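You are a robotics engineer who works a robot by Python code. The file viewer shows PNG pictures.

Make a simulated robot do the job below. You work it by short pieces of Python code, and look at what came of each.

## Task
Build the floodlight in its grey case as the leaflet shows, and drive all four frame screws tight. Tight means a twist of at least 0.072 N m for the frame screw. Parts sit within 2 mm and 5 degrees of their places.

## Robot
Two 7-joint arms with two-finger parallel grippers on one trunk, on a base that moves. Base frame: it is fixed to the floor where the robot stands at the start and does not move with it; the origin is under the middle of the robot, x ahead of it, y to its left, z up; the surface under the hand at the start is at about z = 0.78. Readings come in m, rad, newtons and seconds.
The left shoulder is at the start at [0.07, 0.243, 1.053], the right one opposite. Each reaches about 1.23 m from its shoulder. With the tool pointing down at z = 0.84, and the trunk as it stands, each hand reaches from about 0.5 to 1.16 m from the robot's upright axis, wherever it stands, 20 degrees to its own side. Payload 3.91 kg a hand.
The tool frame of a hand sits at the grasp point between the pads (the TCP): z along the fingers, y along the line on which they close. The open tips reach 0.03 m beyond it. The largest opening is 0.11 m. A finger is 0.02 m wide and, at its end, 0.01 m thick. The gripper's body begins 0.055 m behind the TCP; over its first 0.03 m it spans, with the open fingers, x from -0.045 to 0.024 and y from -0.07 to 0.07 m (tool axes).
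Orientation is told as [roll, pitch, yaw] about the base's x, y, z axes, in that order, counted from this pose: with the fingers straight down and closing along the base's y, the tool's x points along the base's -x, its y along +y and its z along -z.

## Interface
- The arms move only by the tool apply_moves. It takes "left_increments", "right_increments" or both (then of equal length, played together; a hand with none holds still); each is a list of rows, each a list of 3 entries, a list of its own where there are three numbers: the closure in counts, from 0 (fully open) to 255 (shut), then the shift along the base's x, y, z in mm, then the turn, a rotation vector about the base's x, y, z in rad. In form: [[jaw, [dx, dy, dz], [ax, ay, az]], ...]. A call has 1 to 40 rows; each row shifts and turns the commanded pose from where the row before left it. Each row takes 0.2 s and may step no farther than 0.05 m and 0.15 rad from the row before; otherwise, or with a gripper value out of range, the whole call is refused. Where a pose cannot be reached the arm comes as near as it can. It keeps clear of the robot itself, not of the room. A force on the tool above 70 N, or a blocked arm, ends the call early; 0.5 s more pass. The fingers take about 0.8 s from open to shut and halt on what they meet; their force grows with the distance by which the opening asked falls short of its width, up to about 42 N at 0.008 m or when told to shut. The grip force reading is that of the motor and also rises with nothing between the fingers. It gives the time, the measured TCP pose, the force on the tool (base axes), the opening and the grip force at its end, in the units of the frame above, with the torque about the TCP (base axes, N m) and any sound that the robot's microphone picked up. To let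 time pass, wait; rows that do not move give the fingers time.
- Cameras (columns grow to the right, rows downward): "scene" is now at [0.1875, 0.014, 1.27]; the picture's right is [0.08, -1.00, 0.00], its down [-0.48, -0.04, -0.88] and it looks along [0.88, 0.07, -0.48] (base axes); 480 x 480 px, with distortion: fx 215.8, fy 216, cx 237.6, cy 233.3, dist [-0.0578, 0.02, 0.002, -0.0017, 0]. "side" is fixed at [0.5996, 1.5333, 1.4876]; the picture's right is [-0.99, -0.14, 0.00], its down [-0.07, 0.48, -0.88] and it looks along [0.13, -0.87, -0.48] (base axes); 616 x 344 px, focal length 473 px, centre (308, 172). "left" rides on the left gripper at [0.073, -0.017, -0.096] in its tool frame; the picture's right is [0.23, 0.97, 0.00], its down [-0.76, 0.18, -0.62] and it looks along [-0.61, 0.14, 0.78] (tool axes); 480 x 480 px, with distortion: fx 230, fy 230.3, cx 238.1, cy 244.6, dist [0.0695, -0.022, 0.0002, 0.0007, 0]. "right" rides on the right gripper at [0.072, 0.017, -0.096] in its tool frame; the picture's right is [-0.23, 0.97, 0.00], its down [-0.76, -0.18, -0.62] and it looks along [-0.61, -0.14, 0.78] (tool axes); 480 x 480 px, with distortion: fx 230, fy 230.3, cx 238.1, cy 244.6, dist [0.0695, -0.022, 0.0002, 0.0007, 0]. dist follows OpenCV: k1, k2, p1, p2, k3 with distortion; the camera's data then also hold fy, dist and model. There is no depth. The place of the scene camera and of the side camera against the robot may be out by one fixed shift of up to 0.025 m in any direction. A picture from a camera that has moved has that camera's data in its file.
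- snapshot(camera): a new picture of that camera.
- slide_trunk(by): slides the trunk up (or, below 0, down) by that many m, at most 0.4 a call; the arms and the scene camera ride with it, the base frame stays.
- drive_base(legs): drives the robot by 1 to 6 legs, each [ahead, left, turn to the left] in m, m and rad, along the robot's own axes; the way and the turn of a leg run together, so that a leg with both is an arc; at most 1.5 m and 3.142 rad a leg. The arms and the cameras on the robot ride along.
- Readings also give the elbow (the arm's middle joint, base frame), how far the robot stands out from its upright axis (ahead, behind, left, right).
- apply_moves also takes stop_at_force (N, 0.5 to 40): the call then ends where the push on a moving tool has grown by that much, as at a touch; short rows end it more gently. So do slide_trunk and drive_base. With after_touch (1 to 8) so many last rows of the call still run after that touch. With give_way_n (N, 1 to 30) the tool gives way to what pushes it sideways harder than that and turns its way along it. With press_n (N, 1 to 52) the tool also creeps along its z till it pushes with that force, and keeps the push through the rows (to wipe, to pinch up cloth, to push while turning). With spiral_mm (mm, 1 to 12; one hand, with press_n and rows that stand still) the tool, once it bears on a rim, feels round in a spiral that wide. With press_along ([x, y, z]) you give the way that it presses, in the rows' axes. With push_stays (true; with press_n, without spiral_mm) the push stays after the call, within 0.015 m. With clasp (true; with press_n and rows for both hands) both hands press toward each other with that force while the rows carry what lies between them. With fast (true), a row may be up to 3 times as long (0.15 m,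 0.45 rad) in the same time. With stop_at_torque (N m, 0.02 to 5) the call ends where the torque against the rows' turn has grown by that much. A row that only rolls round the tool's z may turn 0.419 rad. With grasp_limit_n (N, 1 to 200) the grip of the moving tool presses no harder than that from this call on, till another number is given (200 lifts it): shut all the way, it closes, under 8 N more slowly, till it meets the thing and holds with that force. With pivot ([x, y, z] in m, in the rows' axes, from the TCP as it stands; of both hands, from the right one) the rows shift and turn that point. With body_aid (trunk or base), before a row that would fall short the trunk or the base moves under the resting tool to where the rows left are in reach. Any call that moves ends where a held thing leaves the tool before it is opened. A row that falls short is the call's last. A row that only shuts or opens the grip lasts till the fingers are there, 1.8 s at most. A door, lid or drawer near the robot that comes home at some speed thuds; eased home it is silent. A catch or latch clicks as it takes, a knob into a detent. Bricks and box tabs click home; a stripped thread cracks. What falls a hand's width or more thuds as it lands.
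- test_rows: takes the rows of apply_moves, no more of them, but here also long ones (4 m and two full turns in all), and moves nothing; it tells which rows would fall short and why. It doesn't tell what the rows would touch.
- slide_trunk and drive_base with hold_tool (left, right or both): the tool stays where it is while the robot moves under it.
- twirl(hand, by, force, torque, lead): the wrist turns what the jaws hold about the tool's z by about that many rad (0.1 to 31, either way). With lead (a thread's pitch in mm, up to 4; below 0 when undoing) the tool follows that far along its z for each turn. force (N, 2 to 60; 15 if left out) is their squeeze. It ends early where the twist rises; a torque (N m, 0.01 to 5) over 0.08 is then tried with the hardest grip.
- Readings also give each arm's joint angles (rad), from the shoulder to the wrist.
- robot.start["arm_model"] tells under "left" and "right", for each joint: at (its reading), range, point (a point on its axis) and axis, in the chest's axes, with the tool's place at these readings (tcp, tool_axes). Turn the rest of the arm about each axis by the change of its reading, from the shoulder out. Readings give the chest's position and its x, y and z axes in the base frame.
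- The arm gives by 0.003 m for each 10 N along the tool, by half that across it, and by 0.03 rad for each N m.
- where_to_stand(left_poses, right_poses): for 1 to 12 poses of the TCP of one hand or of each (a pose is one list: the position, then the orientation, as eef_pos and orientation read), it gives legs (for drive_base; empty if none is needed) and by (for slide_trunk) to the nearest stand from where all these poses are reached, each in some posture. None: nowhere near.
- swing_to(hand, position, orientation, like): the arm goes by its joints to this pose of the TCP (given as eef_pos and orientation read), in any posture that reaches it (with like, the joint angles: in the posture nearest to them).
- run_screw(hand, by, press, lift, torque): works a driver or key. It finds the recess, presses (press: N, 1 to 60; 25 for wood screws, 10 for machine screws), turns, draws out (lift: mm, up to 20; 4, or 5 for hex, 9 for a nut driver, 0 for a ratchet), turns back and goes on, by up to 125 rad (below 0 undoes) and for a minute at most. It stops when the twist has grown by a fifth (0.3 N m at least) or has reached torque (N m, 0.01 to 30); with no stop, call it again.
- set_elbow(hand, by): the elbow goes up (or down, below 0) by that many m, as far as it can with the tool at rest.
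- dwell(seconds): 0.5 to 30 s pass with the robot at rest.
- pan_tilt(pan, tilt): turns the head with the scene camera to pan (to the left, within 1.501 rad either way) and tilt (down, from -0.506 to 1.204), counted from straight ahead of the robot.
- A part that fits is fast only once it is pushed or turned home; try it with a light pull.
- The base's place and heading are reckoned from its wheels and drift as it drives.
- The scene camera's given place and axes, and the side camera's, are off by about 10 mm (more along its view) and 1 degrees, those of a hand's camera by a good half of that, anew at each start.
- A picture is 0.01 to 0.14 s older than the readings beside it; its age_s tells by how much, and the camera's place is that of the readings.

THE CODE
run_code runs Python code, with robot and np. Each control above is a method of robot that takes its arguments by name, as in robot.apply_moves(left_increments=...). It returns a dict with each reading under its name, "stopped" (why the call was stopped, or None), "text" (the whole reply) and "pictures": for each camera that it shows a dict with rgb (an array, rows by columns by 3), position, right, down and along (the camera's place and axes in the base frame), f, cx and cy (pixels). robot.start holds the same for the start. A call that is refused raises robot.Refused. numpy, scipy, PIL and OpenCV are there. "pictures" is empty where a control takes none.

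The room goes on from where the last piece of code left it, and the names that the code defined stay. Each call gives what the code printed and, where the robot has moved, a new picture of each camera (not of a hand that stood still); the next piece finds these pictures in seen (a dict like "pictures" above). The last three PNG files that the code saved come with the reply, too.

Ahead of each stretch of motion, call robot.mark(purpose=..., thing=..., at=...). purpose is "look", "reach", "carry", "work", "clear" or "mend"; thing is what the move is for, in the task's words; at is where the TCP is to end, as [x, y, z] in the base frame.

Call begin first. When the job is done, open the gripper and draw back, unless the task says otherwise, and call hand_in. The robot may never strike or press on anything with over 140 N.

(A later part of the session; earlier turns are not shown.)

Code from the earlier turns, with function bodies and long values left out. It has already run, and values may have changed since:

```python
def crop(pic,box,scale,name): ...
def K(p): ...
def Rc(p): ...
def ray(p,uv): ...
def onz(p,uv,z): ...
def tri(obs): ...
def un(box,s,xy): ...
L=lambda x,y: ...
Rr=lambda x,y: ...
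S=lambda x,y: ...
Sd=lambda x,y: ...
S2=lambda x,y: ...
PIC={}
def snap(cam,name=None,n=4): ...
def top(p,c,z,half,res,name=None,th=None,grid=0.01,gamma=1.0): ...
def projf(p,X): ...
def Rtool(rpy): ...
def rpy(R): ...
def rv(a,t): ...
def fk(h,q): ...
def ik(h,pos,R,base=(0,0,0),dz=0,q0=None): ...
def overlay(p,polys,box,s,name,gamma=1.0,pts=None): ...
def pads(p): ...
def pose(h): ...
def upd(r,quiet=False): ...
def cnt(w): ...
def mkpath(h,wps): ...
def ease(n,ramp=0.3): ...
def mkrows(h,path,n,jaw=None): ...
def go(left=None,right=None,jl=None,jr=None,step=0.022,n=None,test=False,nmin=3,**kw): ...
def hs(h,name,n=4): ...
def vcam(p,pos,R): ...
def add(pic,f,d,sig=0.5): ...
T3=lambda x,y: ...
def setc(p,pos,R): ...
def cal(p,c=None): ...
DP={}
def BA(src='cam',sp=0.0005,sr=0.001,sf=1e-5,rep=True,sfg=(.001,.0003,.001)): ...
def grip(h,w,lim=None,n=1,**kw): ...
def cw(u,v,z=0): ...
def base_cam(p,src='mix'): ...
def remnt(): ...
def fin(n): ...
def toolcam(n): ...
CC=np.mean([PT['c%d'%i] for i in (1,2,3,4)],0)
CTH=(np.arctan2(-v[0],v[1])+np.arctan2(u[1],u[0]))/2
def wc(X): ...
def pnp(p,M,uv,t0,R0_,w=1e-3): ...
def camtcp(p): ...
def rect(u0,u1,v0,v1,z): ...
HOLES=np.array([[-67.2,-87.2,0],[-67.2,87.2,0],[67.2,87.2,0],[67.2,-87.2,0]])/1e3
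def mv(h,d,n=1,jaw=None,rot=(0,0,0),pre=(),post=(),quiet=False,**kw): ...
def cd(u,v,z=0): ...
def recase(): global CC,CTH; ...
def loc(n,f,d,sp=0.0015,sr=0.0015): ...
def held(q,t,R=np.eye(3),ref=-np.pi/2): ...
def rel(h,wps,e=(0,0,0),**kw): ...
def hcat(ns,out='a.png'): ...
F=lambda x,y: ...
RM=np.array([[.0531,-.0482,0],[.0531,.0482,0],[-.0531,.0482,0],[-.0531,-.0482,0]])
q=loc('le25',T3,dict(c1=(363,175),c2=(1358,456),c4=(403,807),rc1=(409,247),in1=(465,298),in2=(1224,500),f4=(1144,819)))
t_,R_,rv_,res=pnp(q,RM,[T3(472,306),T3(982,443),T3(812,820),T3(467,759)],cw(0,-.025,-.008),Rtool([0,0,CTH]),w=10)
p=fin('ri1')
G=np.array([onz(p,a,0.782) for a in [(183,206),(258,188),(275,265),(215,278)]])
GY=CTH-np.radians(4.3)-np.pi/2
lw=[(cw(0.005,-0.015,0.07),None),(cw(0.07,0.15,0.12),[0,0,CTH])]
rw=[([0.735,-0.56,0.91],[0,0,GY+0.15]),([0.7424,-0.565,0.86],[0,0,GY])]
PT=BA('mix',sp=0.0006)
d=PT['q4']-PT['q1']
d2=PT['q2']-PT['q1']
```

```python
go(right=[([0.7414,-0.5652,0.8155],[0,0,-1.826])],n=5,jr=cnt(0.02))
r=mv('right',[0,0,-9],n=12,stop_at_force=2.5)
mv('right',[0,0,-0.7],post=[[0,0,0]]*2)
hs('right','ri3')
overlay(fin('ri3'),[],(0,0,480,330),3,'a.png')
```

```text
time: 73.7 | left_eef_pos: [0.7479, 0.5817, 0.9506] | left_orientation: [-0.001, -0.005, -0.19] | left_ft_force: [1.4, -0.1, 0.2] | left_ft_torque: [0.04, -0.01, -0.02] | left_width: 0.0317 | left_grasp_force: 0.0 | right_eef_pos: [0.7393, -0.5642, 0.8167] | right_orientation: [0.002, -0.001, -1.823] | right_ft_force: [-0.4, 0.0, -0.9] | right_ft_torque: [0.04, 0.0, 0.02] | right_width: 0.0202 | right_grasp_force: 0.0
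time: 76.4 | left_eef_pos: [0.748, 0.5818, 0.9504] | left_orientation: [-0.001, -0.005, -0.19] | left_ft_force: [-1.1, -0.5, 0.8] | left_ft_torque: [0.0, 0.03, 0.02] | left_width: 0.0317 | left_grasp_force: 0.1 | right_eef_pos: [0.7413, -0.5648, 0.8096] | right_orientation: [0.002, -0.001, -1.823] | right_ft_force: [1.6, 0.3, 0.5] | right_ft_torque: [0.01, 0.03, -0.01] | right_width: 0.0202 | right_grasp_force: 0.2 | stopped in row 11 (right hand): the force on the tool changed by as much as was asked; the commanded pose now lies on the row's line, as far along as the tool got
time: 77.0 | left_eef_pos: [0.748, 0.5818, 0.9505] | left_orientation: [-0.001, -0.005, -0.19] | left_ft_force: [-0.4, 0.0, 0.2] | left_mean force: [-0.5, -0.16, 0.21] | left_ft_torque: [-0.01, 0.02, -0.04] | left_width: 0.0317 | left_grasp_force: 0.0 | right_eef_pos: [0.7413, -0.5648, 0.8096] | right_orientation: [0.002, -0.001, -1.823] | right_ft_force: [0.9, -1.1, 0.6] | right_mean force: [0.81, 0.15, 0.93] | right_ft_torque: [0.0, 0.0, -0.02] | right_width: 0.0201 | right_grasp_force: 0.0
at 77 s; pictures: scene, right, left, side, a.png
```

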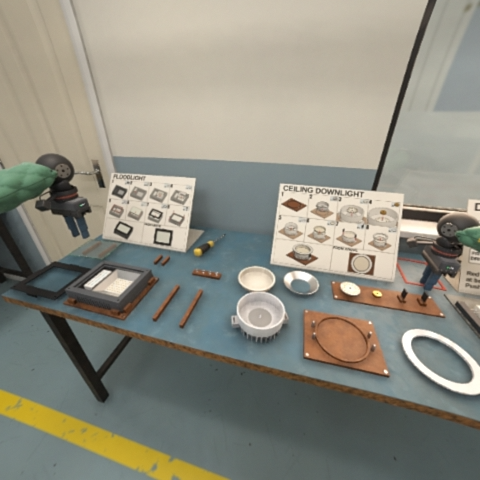

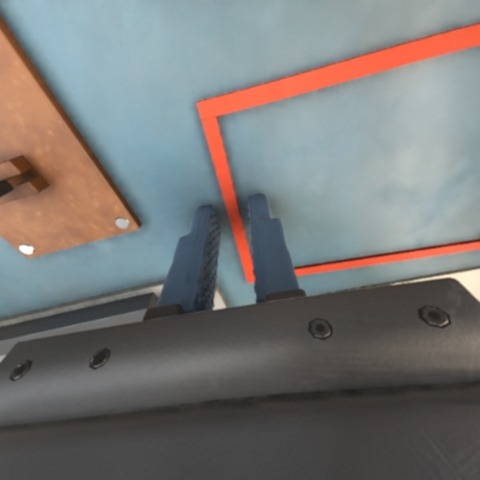

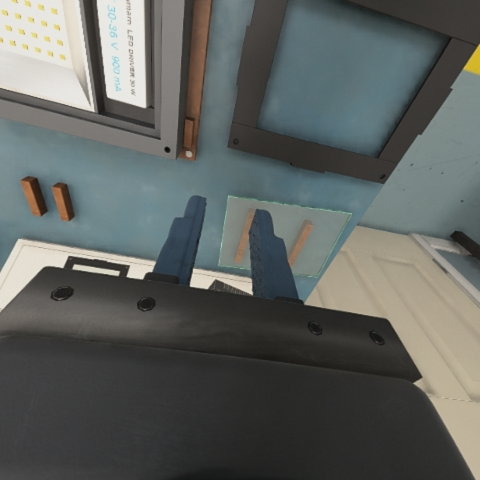

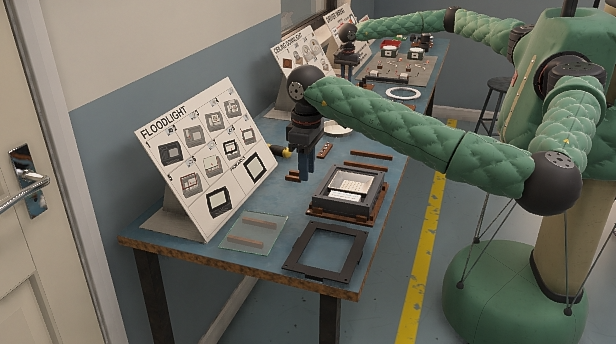

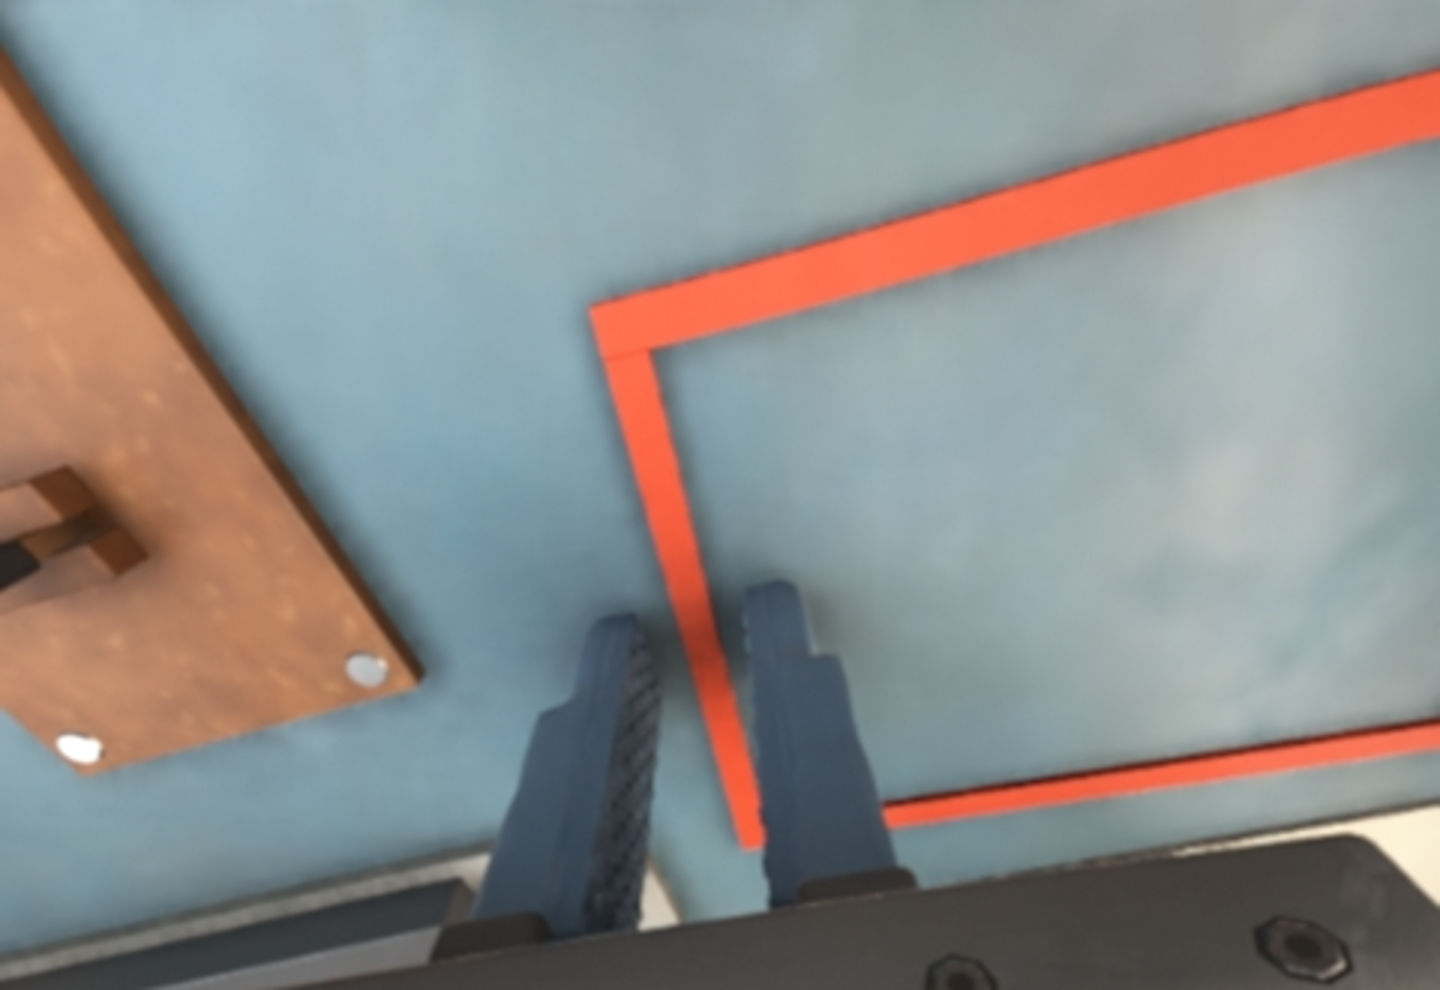

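```python
add('ri3',T3,dict(q2=(588,308),q1=(743,851),w1=(366,669),w2=(420,686)))
grip('right',255,lim=18)
hs('right','ri4')
robot.mark(purpose="carry",thing="gasket",at=cw(0,-0.076,0.03).tolist())
rel('right',[cd(-2,1,30),cd(-15,5,80)],n=6)
hs('right','ri5')
crop(PIC['ri4'],(120,0,480,300),2.2,'a.png');crop(PIC['ri5'],(120,0,480,300),2.2,'b.png');hcat(['a.png','b.png'])
```

```text
time: 78.2 | left_eef_pos: [0.748, 0.5818, 0.9505] | left_orientation: [-0.001, -0.005, -0.19] | left_ft_force: [0.0, 0.2, -1.0] | left_mean force: [0.11, -0.22, -0.07] | left_ft_torque: [0.02, 0.02, -0.03] | left_width: 0.0317 | left_grasp_force: 0.0 | right_eef_pos: [0.7411, -0.5648, 0.8095] | right_orientation: [0.0, -0.001, -1.821] | right_ft_force: [-0.8, 0.4, 0.6] | right_mean force: [0.1, 0.07, 1.19] | right_ft_torque: [0.0, 0.01, 0.0] | right_width: 0.0058 | right_grasp_force: 24.1
time: 79.7 | left_eef_pos: [0.748, 0.5819, 0.9505] | left_orientation: [-0.001, -0.005, -0.19] | left_ft_force: [-1.3, 1.0, 0.2] | left_ft_torque: [-0.01, 0.03, 0.0] | left_width: 0.0317 | left_grasp_force: 0.0 | right_eef_pos: [0.7276, -0.5579, 0.8887] | right_orientation: [0.0, -0.001, -1.821] | right_ft_force: [0.7, 0.0, -0.5] | right_ft_torque: [-0.03, -0.01, 0.02] | right_width: 0.006 | right_grasp_force: 17.2
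at 80 s; pictures: scene, right, side, a.png
```

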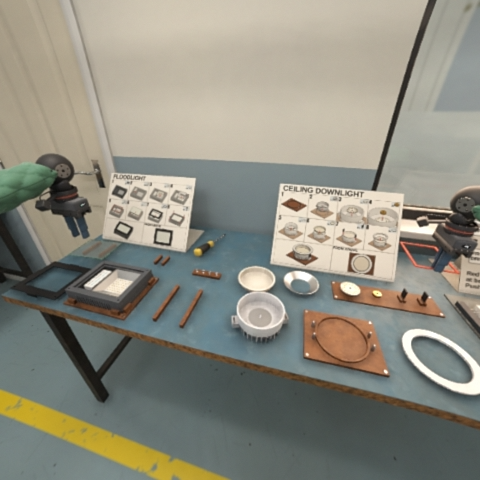

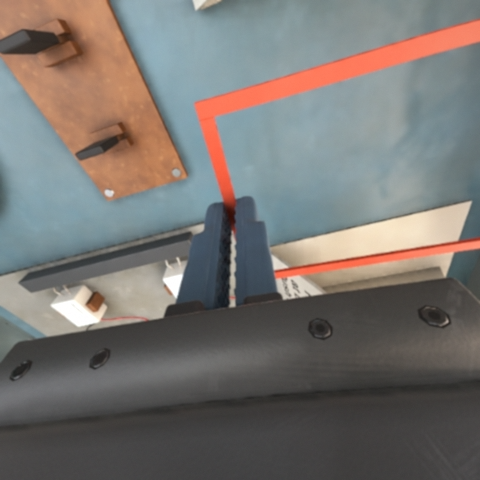

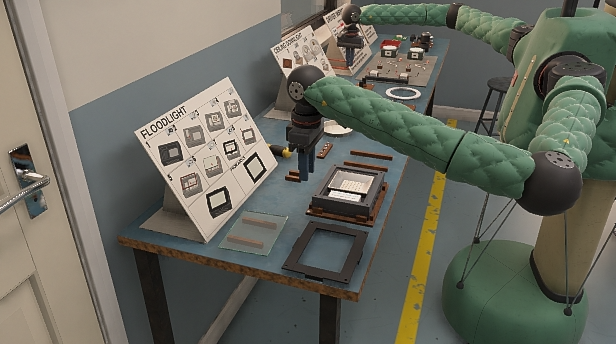

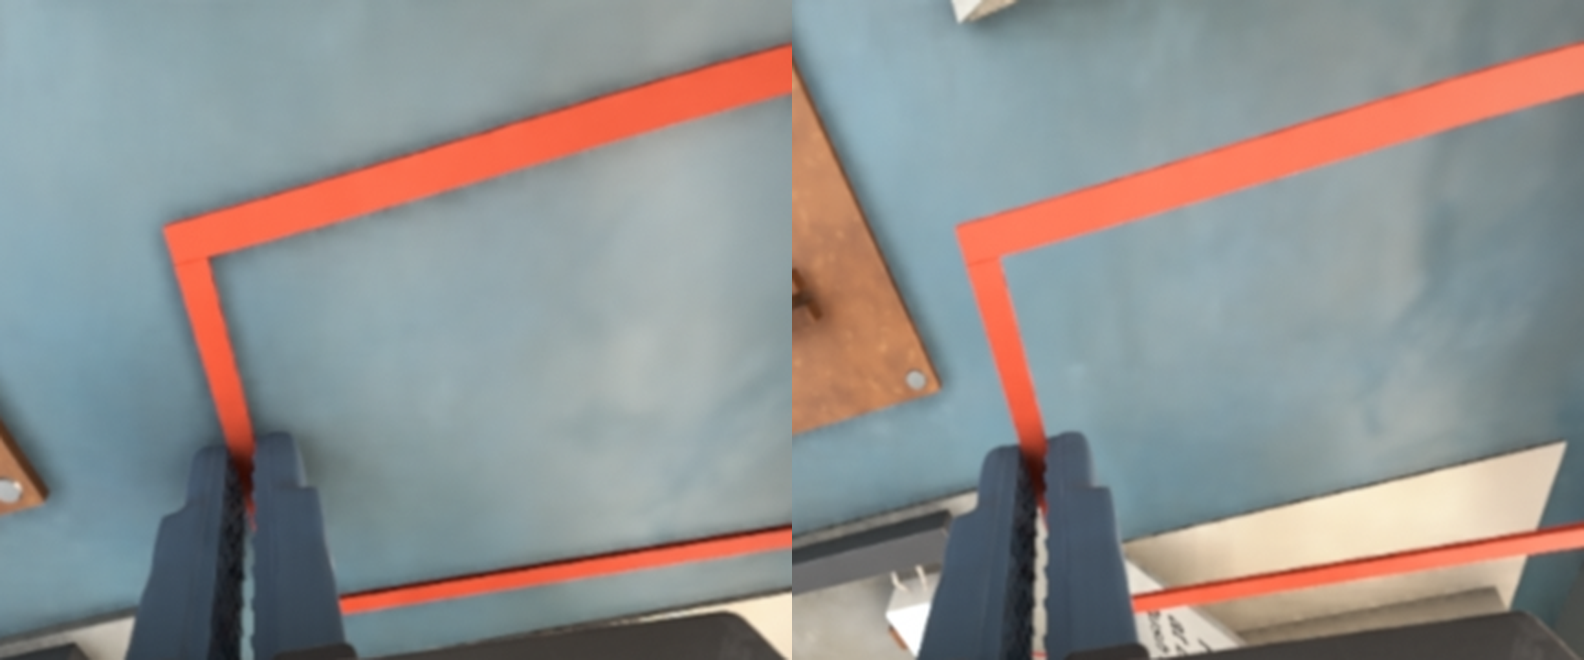

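```python
print(wc(pose('right')[0]))
rw=[(cw(0.15,-0.955,0.10),[0,0,-1.80]),(cw(0.07,-0.80,0.115),[0,0,-1.5]),(cw(0.02,-0.25,0.10),[0,0,-0.4]),(cw(0,-0.076,0.052),[0,0,CTH])]
go(right=rw,test=True)
fp,fr,_=mkpath('right',rw)
for s in np.linspace(0,1,21):
    Cn=np.array([fp(s)+fr(s).as_matrix()@np.array([x,0.155,0.03]) for x in (0.06,-0.06)]);print(round(s,2),wc(Cn).round(3).ravel())
```

```text
[ 0.2621 -0.9748  0.058 ]
40 [(np.float64(41.7), np.float64(0.073))] every row is in reach
0.0 [ 0.421 -0.925  0.028  0.413 -1.044  0.028]
0.05 [ 0.364 -0.923  0.05   0.358 -1.043  0.05 ]
0.1 [ 0.319 -0.909  0.067  0.313 -1.029  0.067]
0.15 [ 0.286 -0.874  0.075  0.288 -0.994  0.075]
0.2 [ 0.252 -0.817  0.08   0.264 -0.936  0.08 ]
0.25 [ 0.222 -0.751  0.084  0.244 -0.869  0.084]
0.3 [ 0.2   -0.687  0.085  0.233 -0.802  0.085]
0.35 [ 0.181 -0.624  0.085  0.226 -0.735  0.085]
0.4 [ 0.162 -0.562  0.084  0.218 -0.668  0.084]
0.45 [ 0.143 -0.5    0.084  0.21  -0.599  0.084]
0.5 [ 0.124 -0.439  0.083  0.201 -0.531  0.083]
0.55 [ 0.106 -0.379  0.082  0.191 -0.463  0.082]
0.6 [ 0.086 -0.321  0.08   0.18  -0.396  0.08 ]
0.65 [ 0.067 -0.265  0.078  0.168 -0.33   0.078]
0.7 [ 0.047 -0.211  0.076  0.154 -0.265  0.076]
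0.75 [ 0.026 -0.159  0.074  0.138 -0.201  0.074]
0.8 [ 0.005 -0.109  0.071  0.12  -0.14   0.071]
0.85 [-0.014 -0.061  0.067  0.104 -0.082  0.067]
0.9 [-0.029 -0.013  0.056  0.09  -0.028  0.056]
0.95 [-0.045  0.033  0.039  0.075  0.026  0.039]
1.0 [-0.06   0.079  0.022  0.06   0.079  0.022]
at 80 s; pictures: scene, side
```

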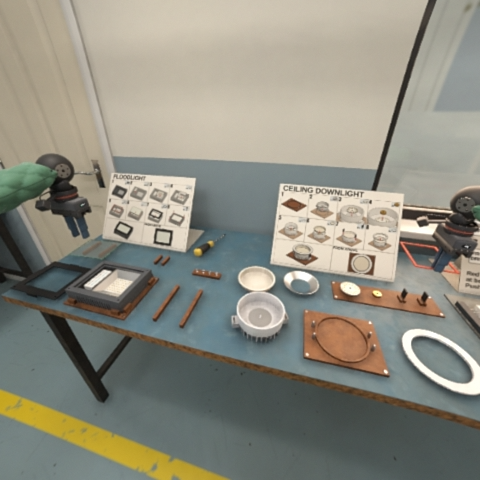

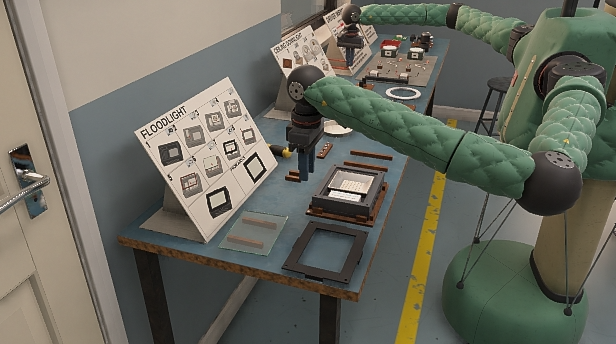

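```python
go(right=rw)
hs('right','ri6');hs('left','le27')
overlay(fin('ri6'),[rect(-60,60,-80.2,80.2,0)],(0,0,480,330),3,'a.png',0.8,pts=[cw(*h) for h in HOLES]);overlay(fin('le27'),[rect(-60,60,-80.2,80.2,0)],(0,0,300,240),4,'b.png',0.8,pts=[cw(*h) for h in HOLES])
```

```text
time: 88.6 | left_eef_pos: [0.7467, 0.5827, 0.9497] | left_orientation: [-0.003, -0.005, -0.19] | left_ft_force: [0.9, -0.7, 0.4] | left_ft_torque: [0.03, 0.02, 0.01] | left_width: 0.0317 | left_grasp_force: 0.1 | right_eef_pos: [0.6375, 0.3747, 0.8834] | right_orientation: [-0.001, 0.0, -0.193] | right_ft_force: [-0.4, 0.2, -0.7] | right_ft_torque: [0.0, 0.02, 0.0] | right_width: 0.006 | right_grasp_force: 17.1
at 89 s; pictures: scene, right, side, a.png, b.png
```

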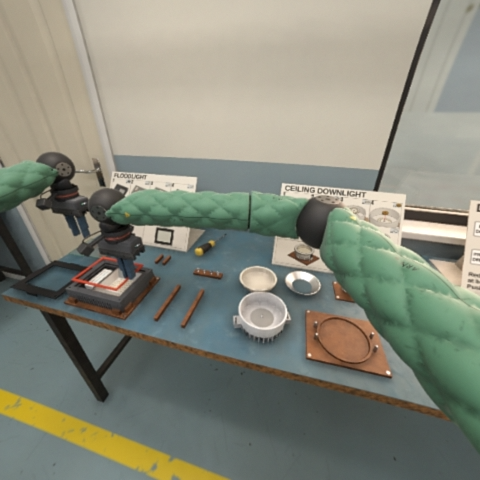

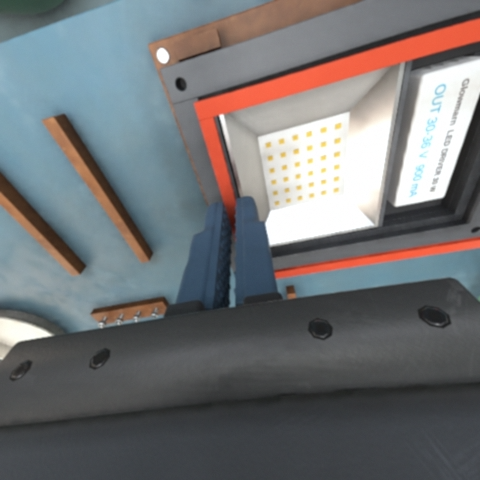

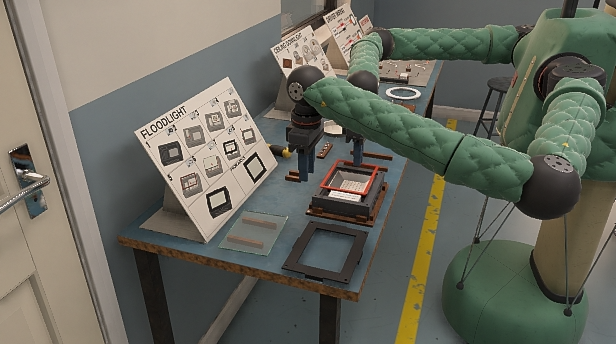

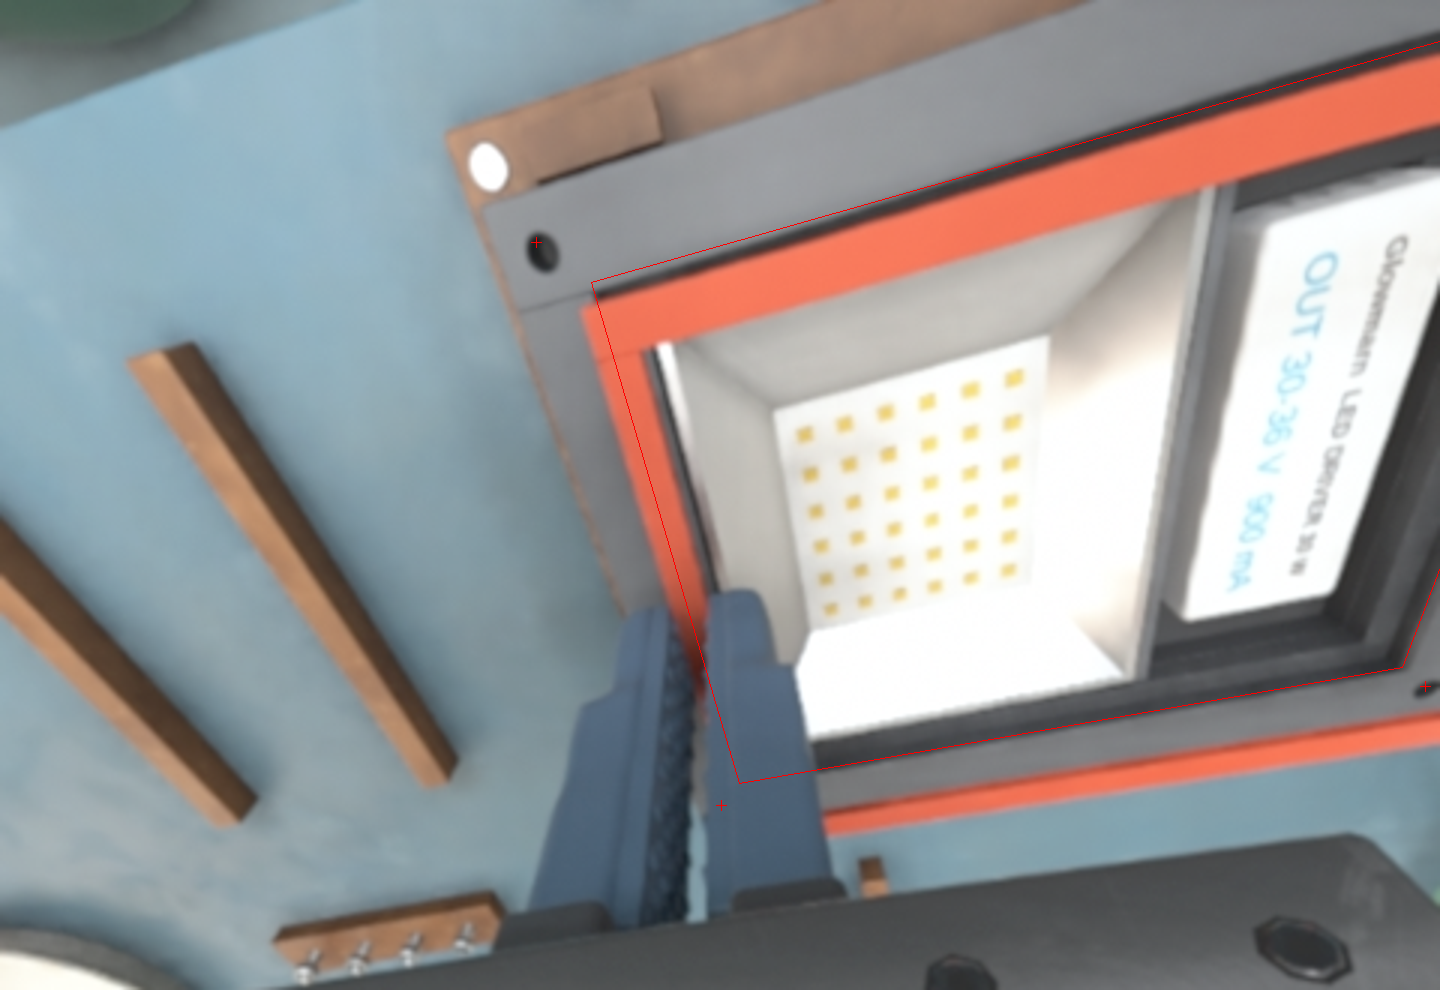

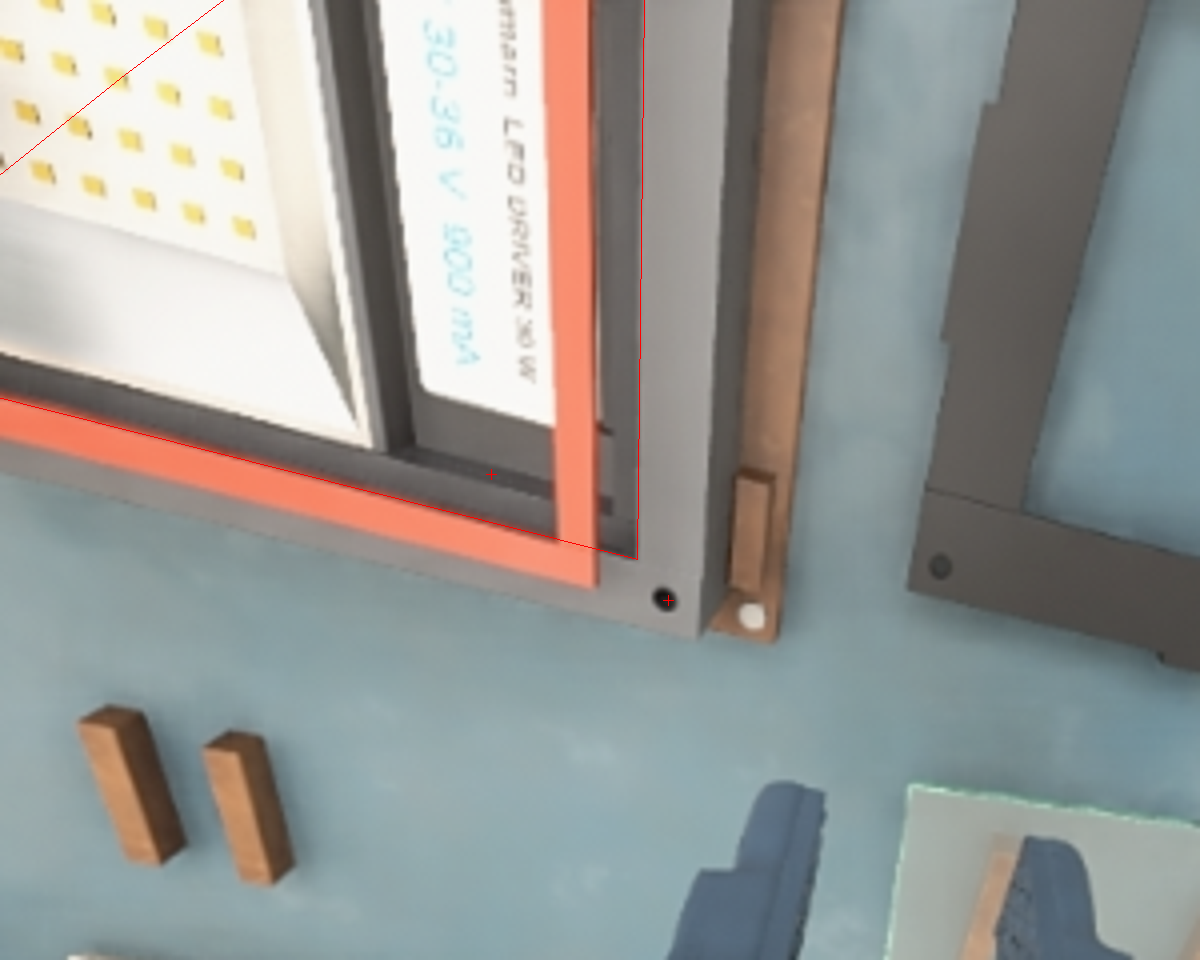

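```python
d6=dict(c1=(543,252),j1=(488,166),c3=(1427,689),rc3n=(1405,669),h3=(503,913),h2=(273,941),s1=(306,975),s2=(358,965),s3=(410,955),s4=(464,944))
add('ri6',T3,{k:v for k,v in d6.items() if k[0] not in 'hs'});add('ri6',T3,dict(h4=(503,913),h1=(273,941)))
add('ri6',T3,{k:v for k,v in d6.items() if k[0]=='s'},1.0)
T4=lambda x,y:un((0,0),4,(x,y))
add('le27',T4,dict(c3=(664,599),j3=(751,616),f4=(939,567),rc3n=(636,558),g1=(909,786)))
remnt();PT=BA('mix',sp=0.0006,rep=False);recase();print(DP['ri6']*1e3,DP['le27']*1e3)
def tcpof(n):
    q=fin(n);q['tcp'],q['R']=camtcp(cal(base_cam(PIC[n]),DP[n]));return q
q=tcpof('ri6');print(wc(q['tcp'])*1e3,rpy(q['R']),CTH)
zt=q['tcp'][2]-0.028
for a in [(581,311),(640,351),(1438,54),(1438,124),(828,836),(1438,737)]: print(a,(wc(onz(q,T3(*a),zt))*1e3).round(1),(onz(toolcam('ri6'),T3(*a),0.028)*1e3).round(1))
for a in [(598,588),(557,540),(2,437),(590,2),(541,2)]: print(a,(wc(onz(fin('le27'),T4(*a),zt))*1e3).round(1))
print(wc(PT['rc3n'])*1e3)
```

```text
left [ 0.0722 -0.0172 -0.0952] [0.001  0.0008 0.0008]
right [ 0.0738  0.017  -0.0955] [0.0008 0.0007 0.0007]
mix 0.0006 cost 254.3031883249733 [ 0.0062  0.0008 -0.012   0.0032  0.0043 -0.0049] [0.003  0.0012 0.0053 0.0068 0.0014 0.0023] fg,df [-0.0005  0.0008 -0.0009 -0.      0.     -0.    ] 
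 sd [0.0002 0.0005 0.0007 0.0011 0.0008 0.0008 0.0003 0.0006 0.0008 0.0018 0.0018 0.0013] [0.0001 0.0002 0.0009 0.     0.     0.    ]
[0.6518 0.4486 0.8307] -10.7610726881868
[-0.716  -0.8261 -0.3274  0.2742 -0.3554  0.3793] [ 0.6211  0.0938  0.1726 -0.0361  0.4799  0.0426]
[ -0.7837 -75.878   51.9128] [-0.0015 -0.0004 -0.1946] -0.18781614945529676
(581, 311) [-59.6 -79.1  23.9] [58.8 -3.5 28. ]
(640, 351) [-52.8 -72.2  23.9] [52.   3.4 28. ]
(1438, 54) [-59.1  31.1  23.9] [ 59.1 106.7  28. ]
(1438, 124) [-51.8  33.3  23.9] [ 51.8 109.1  28. ]
(828, 836) [ 59.7 -58.8  23.9] [-60.4  17.5  28. ]
(1438, 737) [58.7 70.  23.9] [-58.7 146.5  28. ]
(598, 588) [59.6 79.5 23.9]
(557, 540) [52.4 71.8 23.9]
(2, 437) [ 59.4 -24.8  23.9]
(590, 2) [-23.3  79.8  23.9]
(541, 2) [-21.6  72.9  23.9]
[59.7992 80.6765 -0.3106]
at 89 s; pictures: none, as the robot has not moved
```

```python
mv('right',cd(0,-0.2,-17),n=5,rot=cd(-0.025,0,0),pivot=[0,0,-0.03],post=[[0,0,0]])
hs('right','ri7');hs('left','le28')
overlay(fin('ri7'),[],(140,0,480,300),4,'a.png',0.8);overlay(fin('le28'),[],(60,60,200,180),8,'b.png',0.8)
```

```text
time: 90.0 | left_eef_pos: [0.7467, 0.5827, 0.9497] | left_orientation: [-0.003, -0.005, -0.19] | left_ft_force: [-1.0, 0.6, -0.5] | left_ft_torque: [-0.02, 0.01, -0.02] | left_width: 0.0317 | left_grasp_force: 0.0 | right_eef_pos: [0.6368, 0.3759, 0.8656] | right_orientation: [-0.022, -0.002, -0.186] | right_ft_force: [-0.6, -0.9, 0.6] | right_ft_torque: [0.0, 0.02, 0.0] | right_width: 0.006 | right_grasp_force: 17.5
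at 90 s; pictures: scene, right, side, a.png, b.png
```

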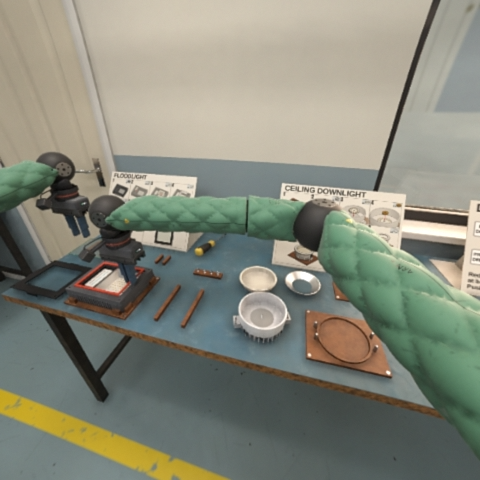

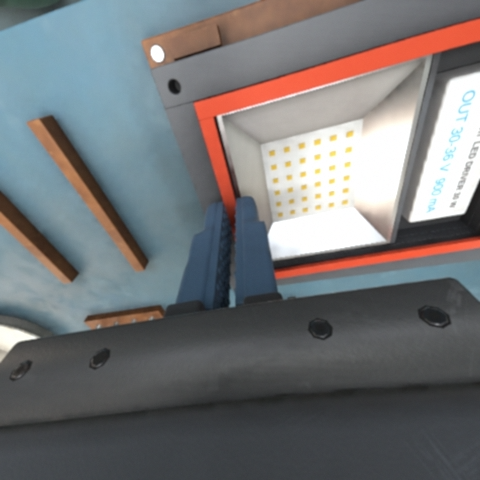

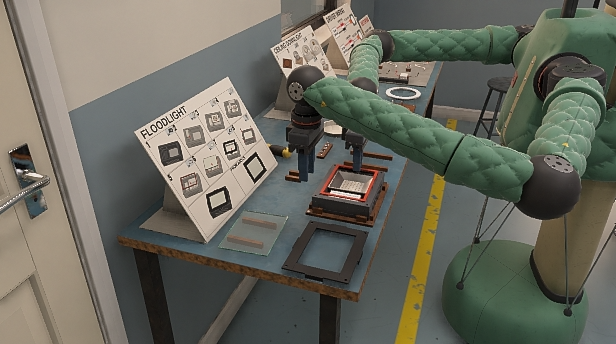

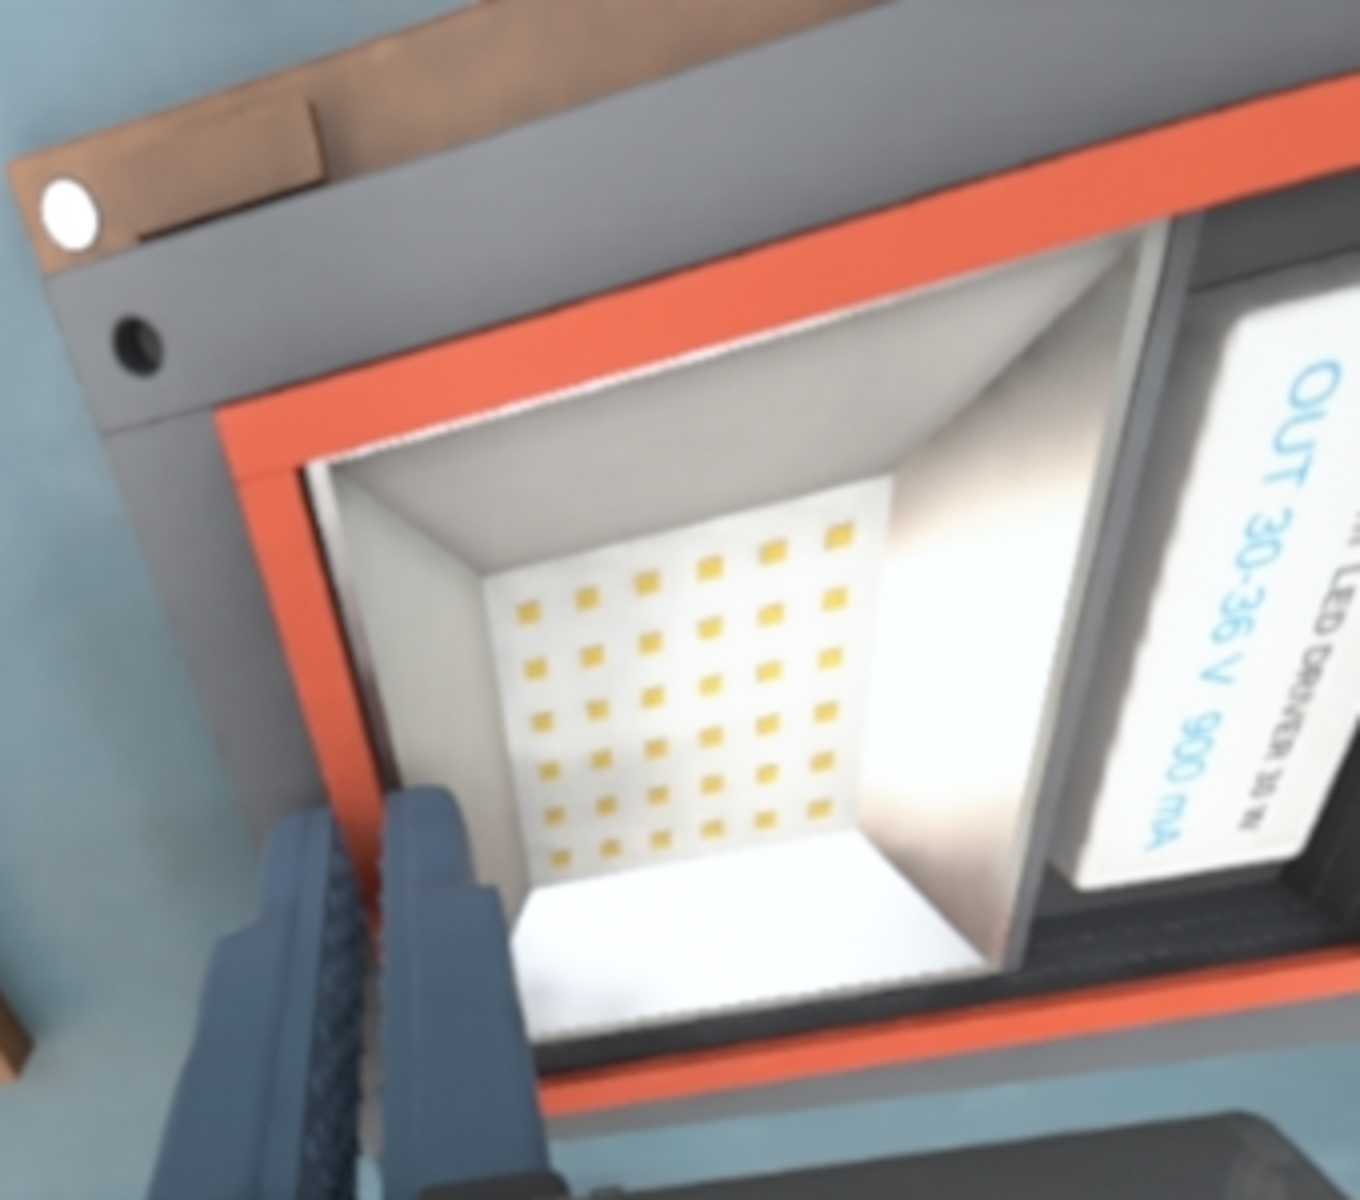

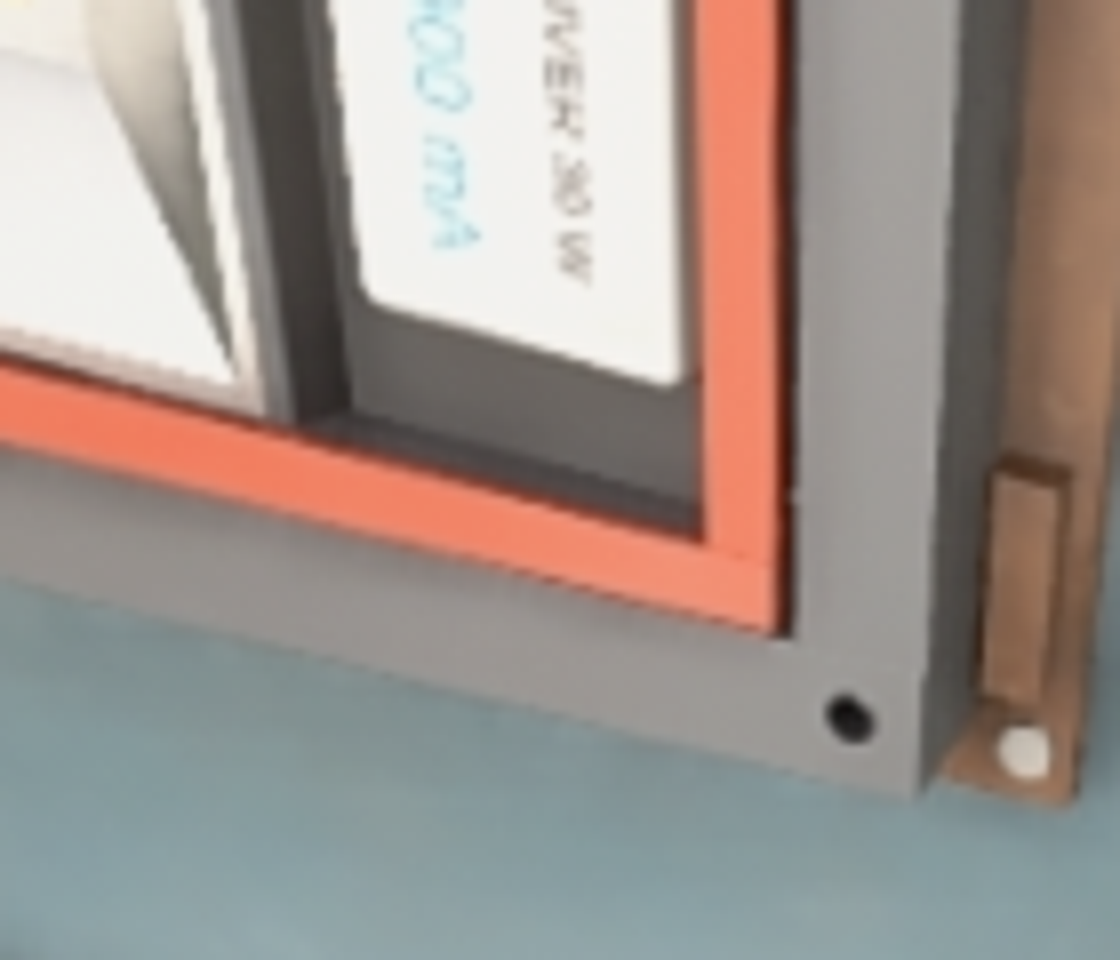

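```python
F=lambda x,y:un((140,0),4,(x,y));F2=lambda x,y:un((60,60),8,(x,y))
# LEDs from ri6 as extra marks
for k,a in dict(L1=(805,434),L2=(1014,377),L3=(1009,569),L4=(830,609)).items(): PT[k]=onz(fin('ri6'),T3(*a),CC[2]-0.0228)
q=loc('ri7',F,dict(c1=(138,346),j1=(70,214),L1=(527,612),L2=(839,536),L3=(819,808),L4=(561,858)))
print(wc(q['tcp'])*1e3,rpy(q['R']))
GM=np.array([[.0588,-.0035,.028],[.0592,.1555,.028],[-.0592,.1555,.028],[-.0598,-.0035,.028]])
print(wc(GM@q['R'].T+q['tcp'])*1e3)
ql=loc('le28',F2,dict(c3=(849,718),j3=(1024,752)))
for z in (0.002,0.003):print([(wc(onz(ql,F2(*a),CC[2]+z))*1e3).round(1) for a in [(777,634),(778,2)]])
print(wc(onz(ql,F2(793,641),CC[2]))*1e3,wc(onz(ql,F2(797,2),CC[2]))*1e3)
```

```text
loc corr [-1.19 -1.61 -0.07  0.14 -1.01  1.29] res [-0.4 -0.2  0.3  0.3  0.4  0.1 -0.2 -0.1  0.4 -0.1 -0.4  0.1]
[ -0.9453 -75.0782  34.9356] [-0.0214 -0.0025 -0.1843]
[[-59.6615 -79.3849   6.8721]
 [-60.6168  79.5763   3.4686]
 [ 57.7821  79.9962   3.7603]
 [ 58.9374 -78.9643   7.1643]]
loc corr [ 0.17  0.63 -0.09  0.1  -0.1  -0.01] res [ 0.  -0.1  0.   0.1]
[array([59.3, 79.6,  2. ]), array([ 4.5, 79.6,  2. ])]
[array([58.9, 79.8,  3. ]), array([ 4.4, 79.9,  3. ])]
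[60.2121 80.7858  0.    ] [ 4.2336 80.7974  0.    ]
at 90 s; pictures: none, as the robot has not moved
```

```python
rows=[[255,cd(0.4,-0.1,-0.5).tolist(),[0,0,-0.004]]]+[[255,[0,0,-1.0],[0,0,0]]]*4+[[255,[0,0,0],[0,0,0]]]
r=upd(robot.apply_moves(right_increments=rows,stop_at_force=2.5))
hs('right','ri8');hs('left','le29')
overlay(fin('ri8'),[],(140,0,480,300),4,'a.png',0.8);overlay(fin('le29'),[],(60,60,200,180),8,'b.png',0.8)
```

```text
time: 91.6 | left_eef_pos: [0.7467, 0.5827, 0.9497] | left_orientation: [-0.003, -0.005, -0.19] | left_ft_force: [0.5, 0.2, -0.2] | left_ft_torque: [0.01, -0.02, -0.03] | left_width: 0.0317 | left_grasp_force: 0.1 | right_eef_pos: [0.6382, 0.3754, 0.8623] | right_orientation: [-0.021, -0.001, -0.196] | right_ft_force: [0.6, -0.6, -0.1] | right_ft_torque: [0.05, -0.05, -0.01] | right_width: 0.006 | right_grasp_force: 17.6
at 92 s; pictures: scene, right, side, a.png, b.png
```

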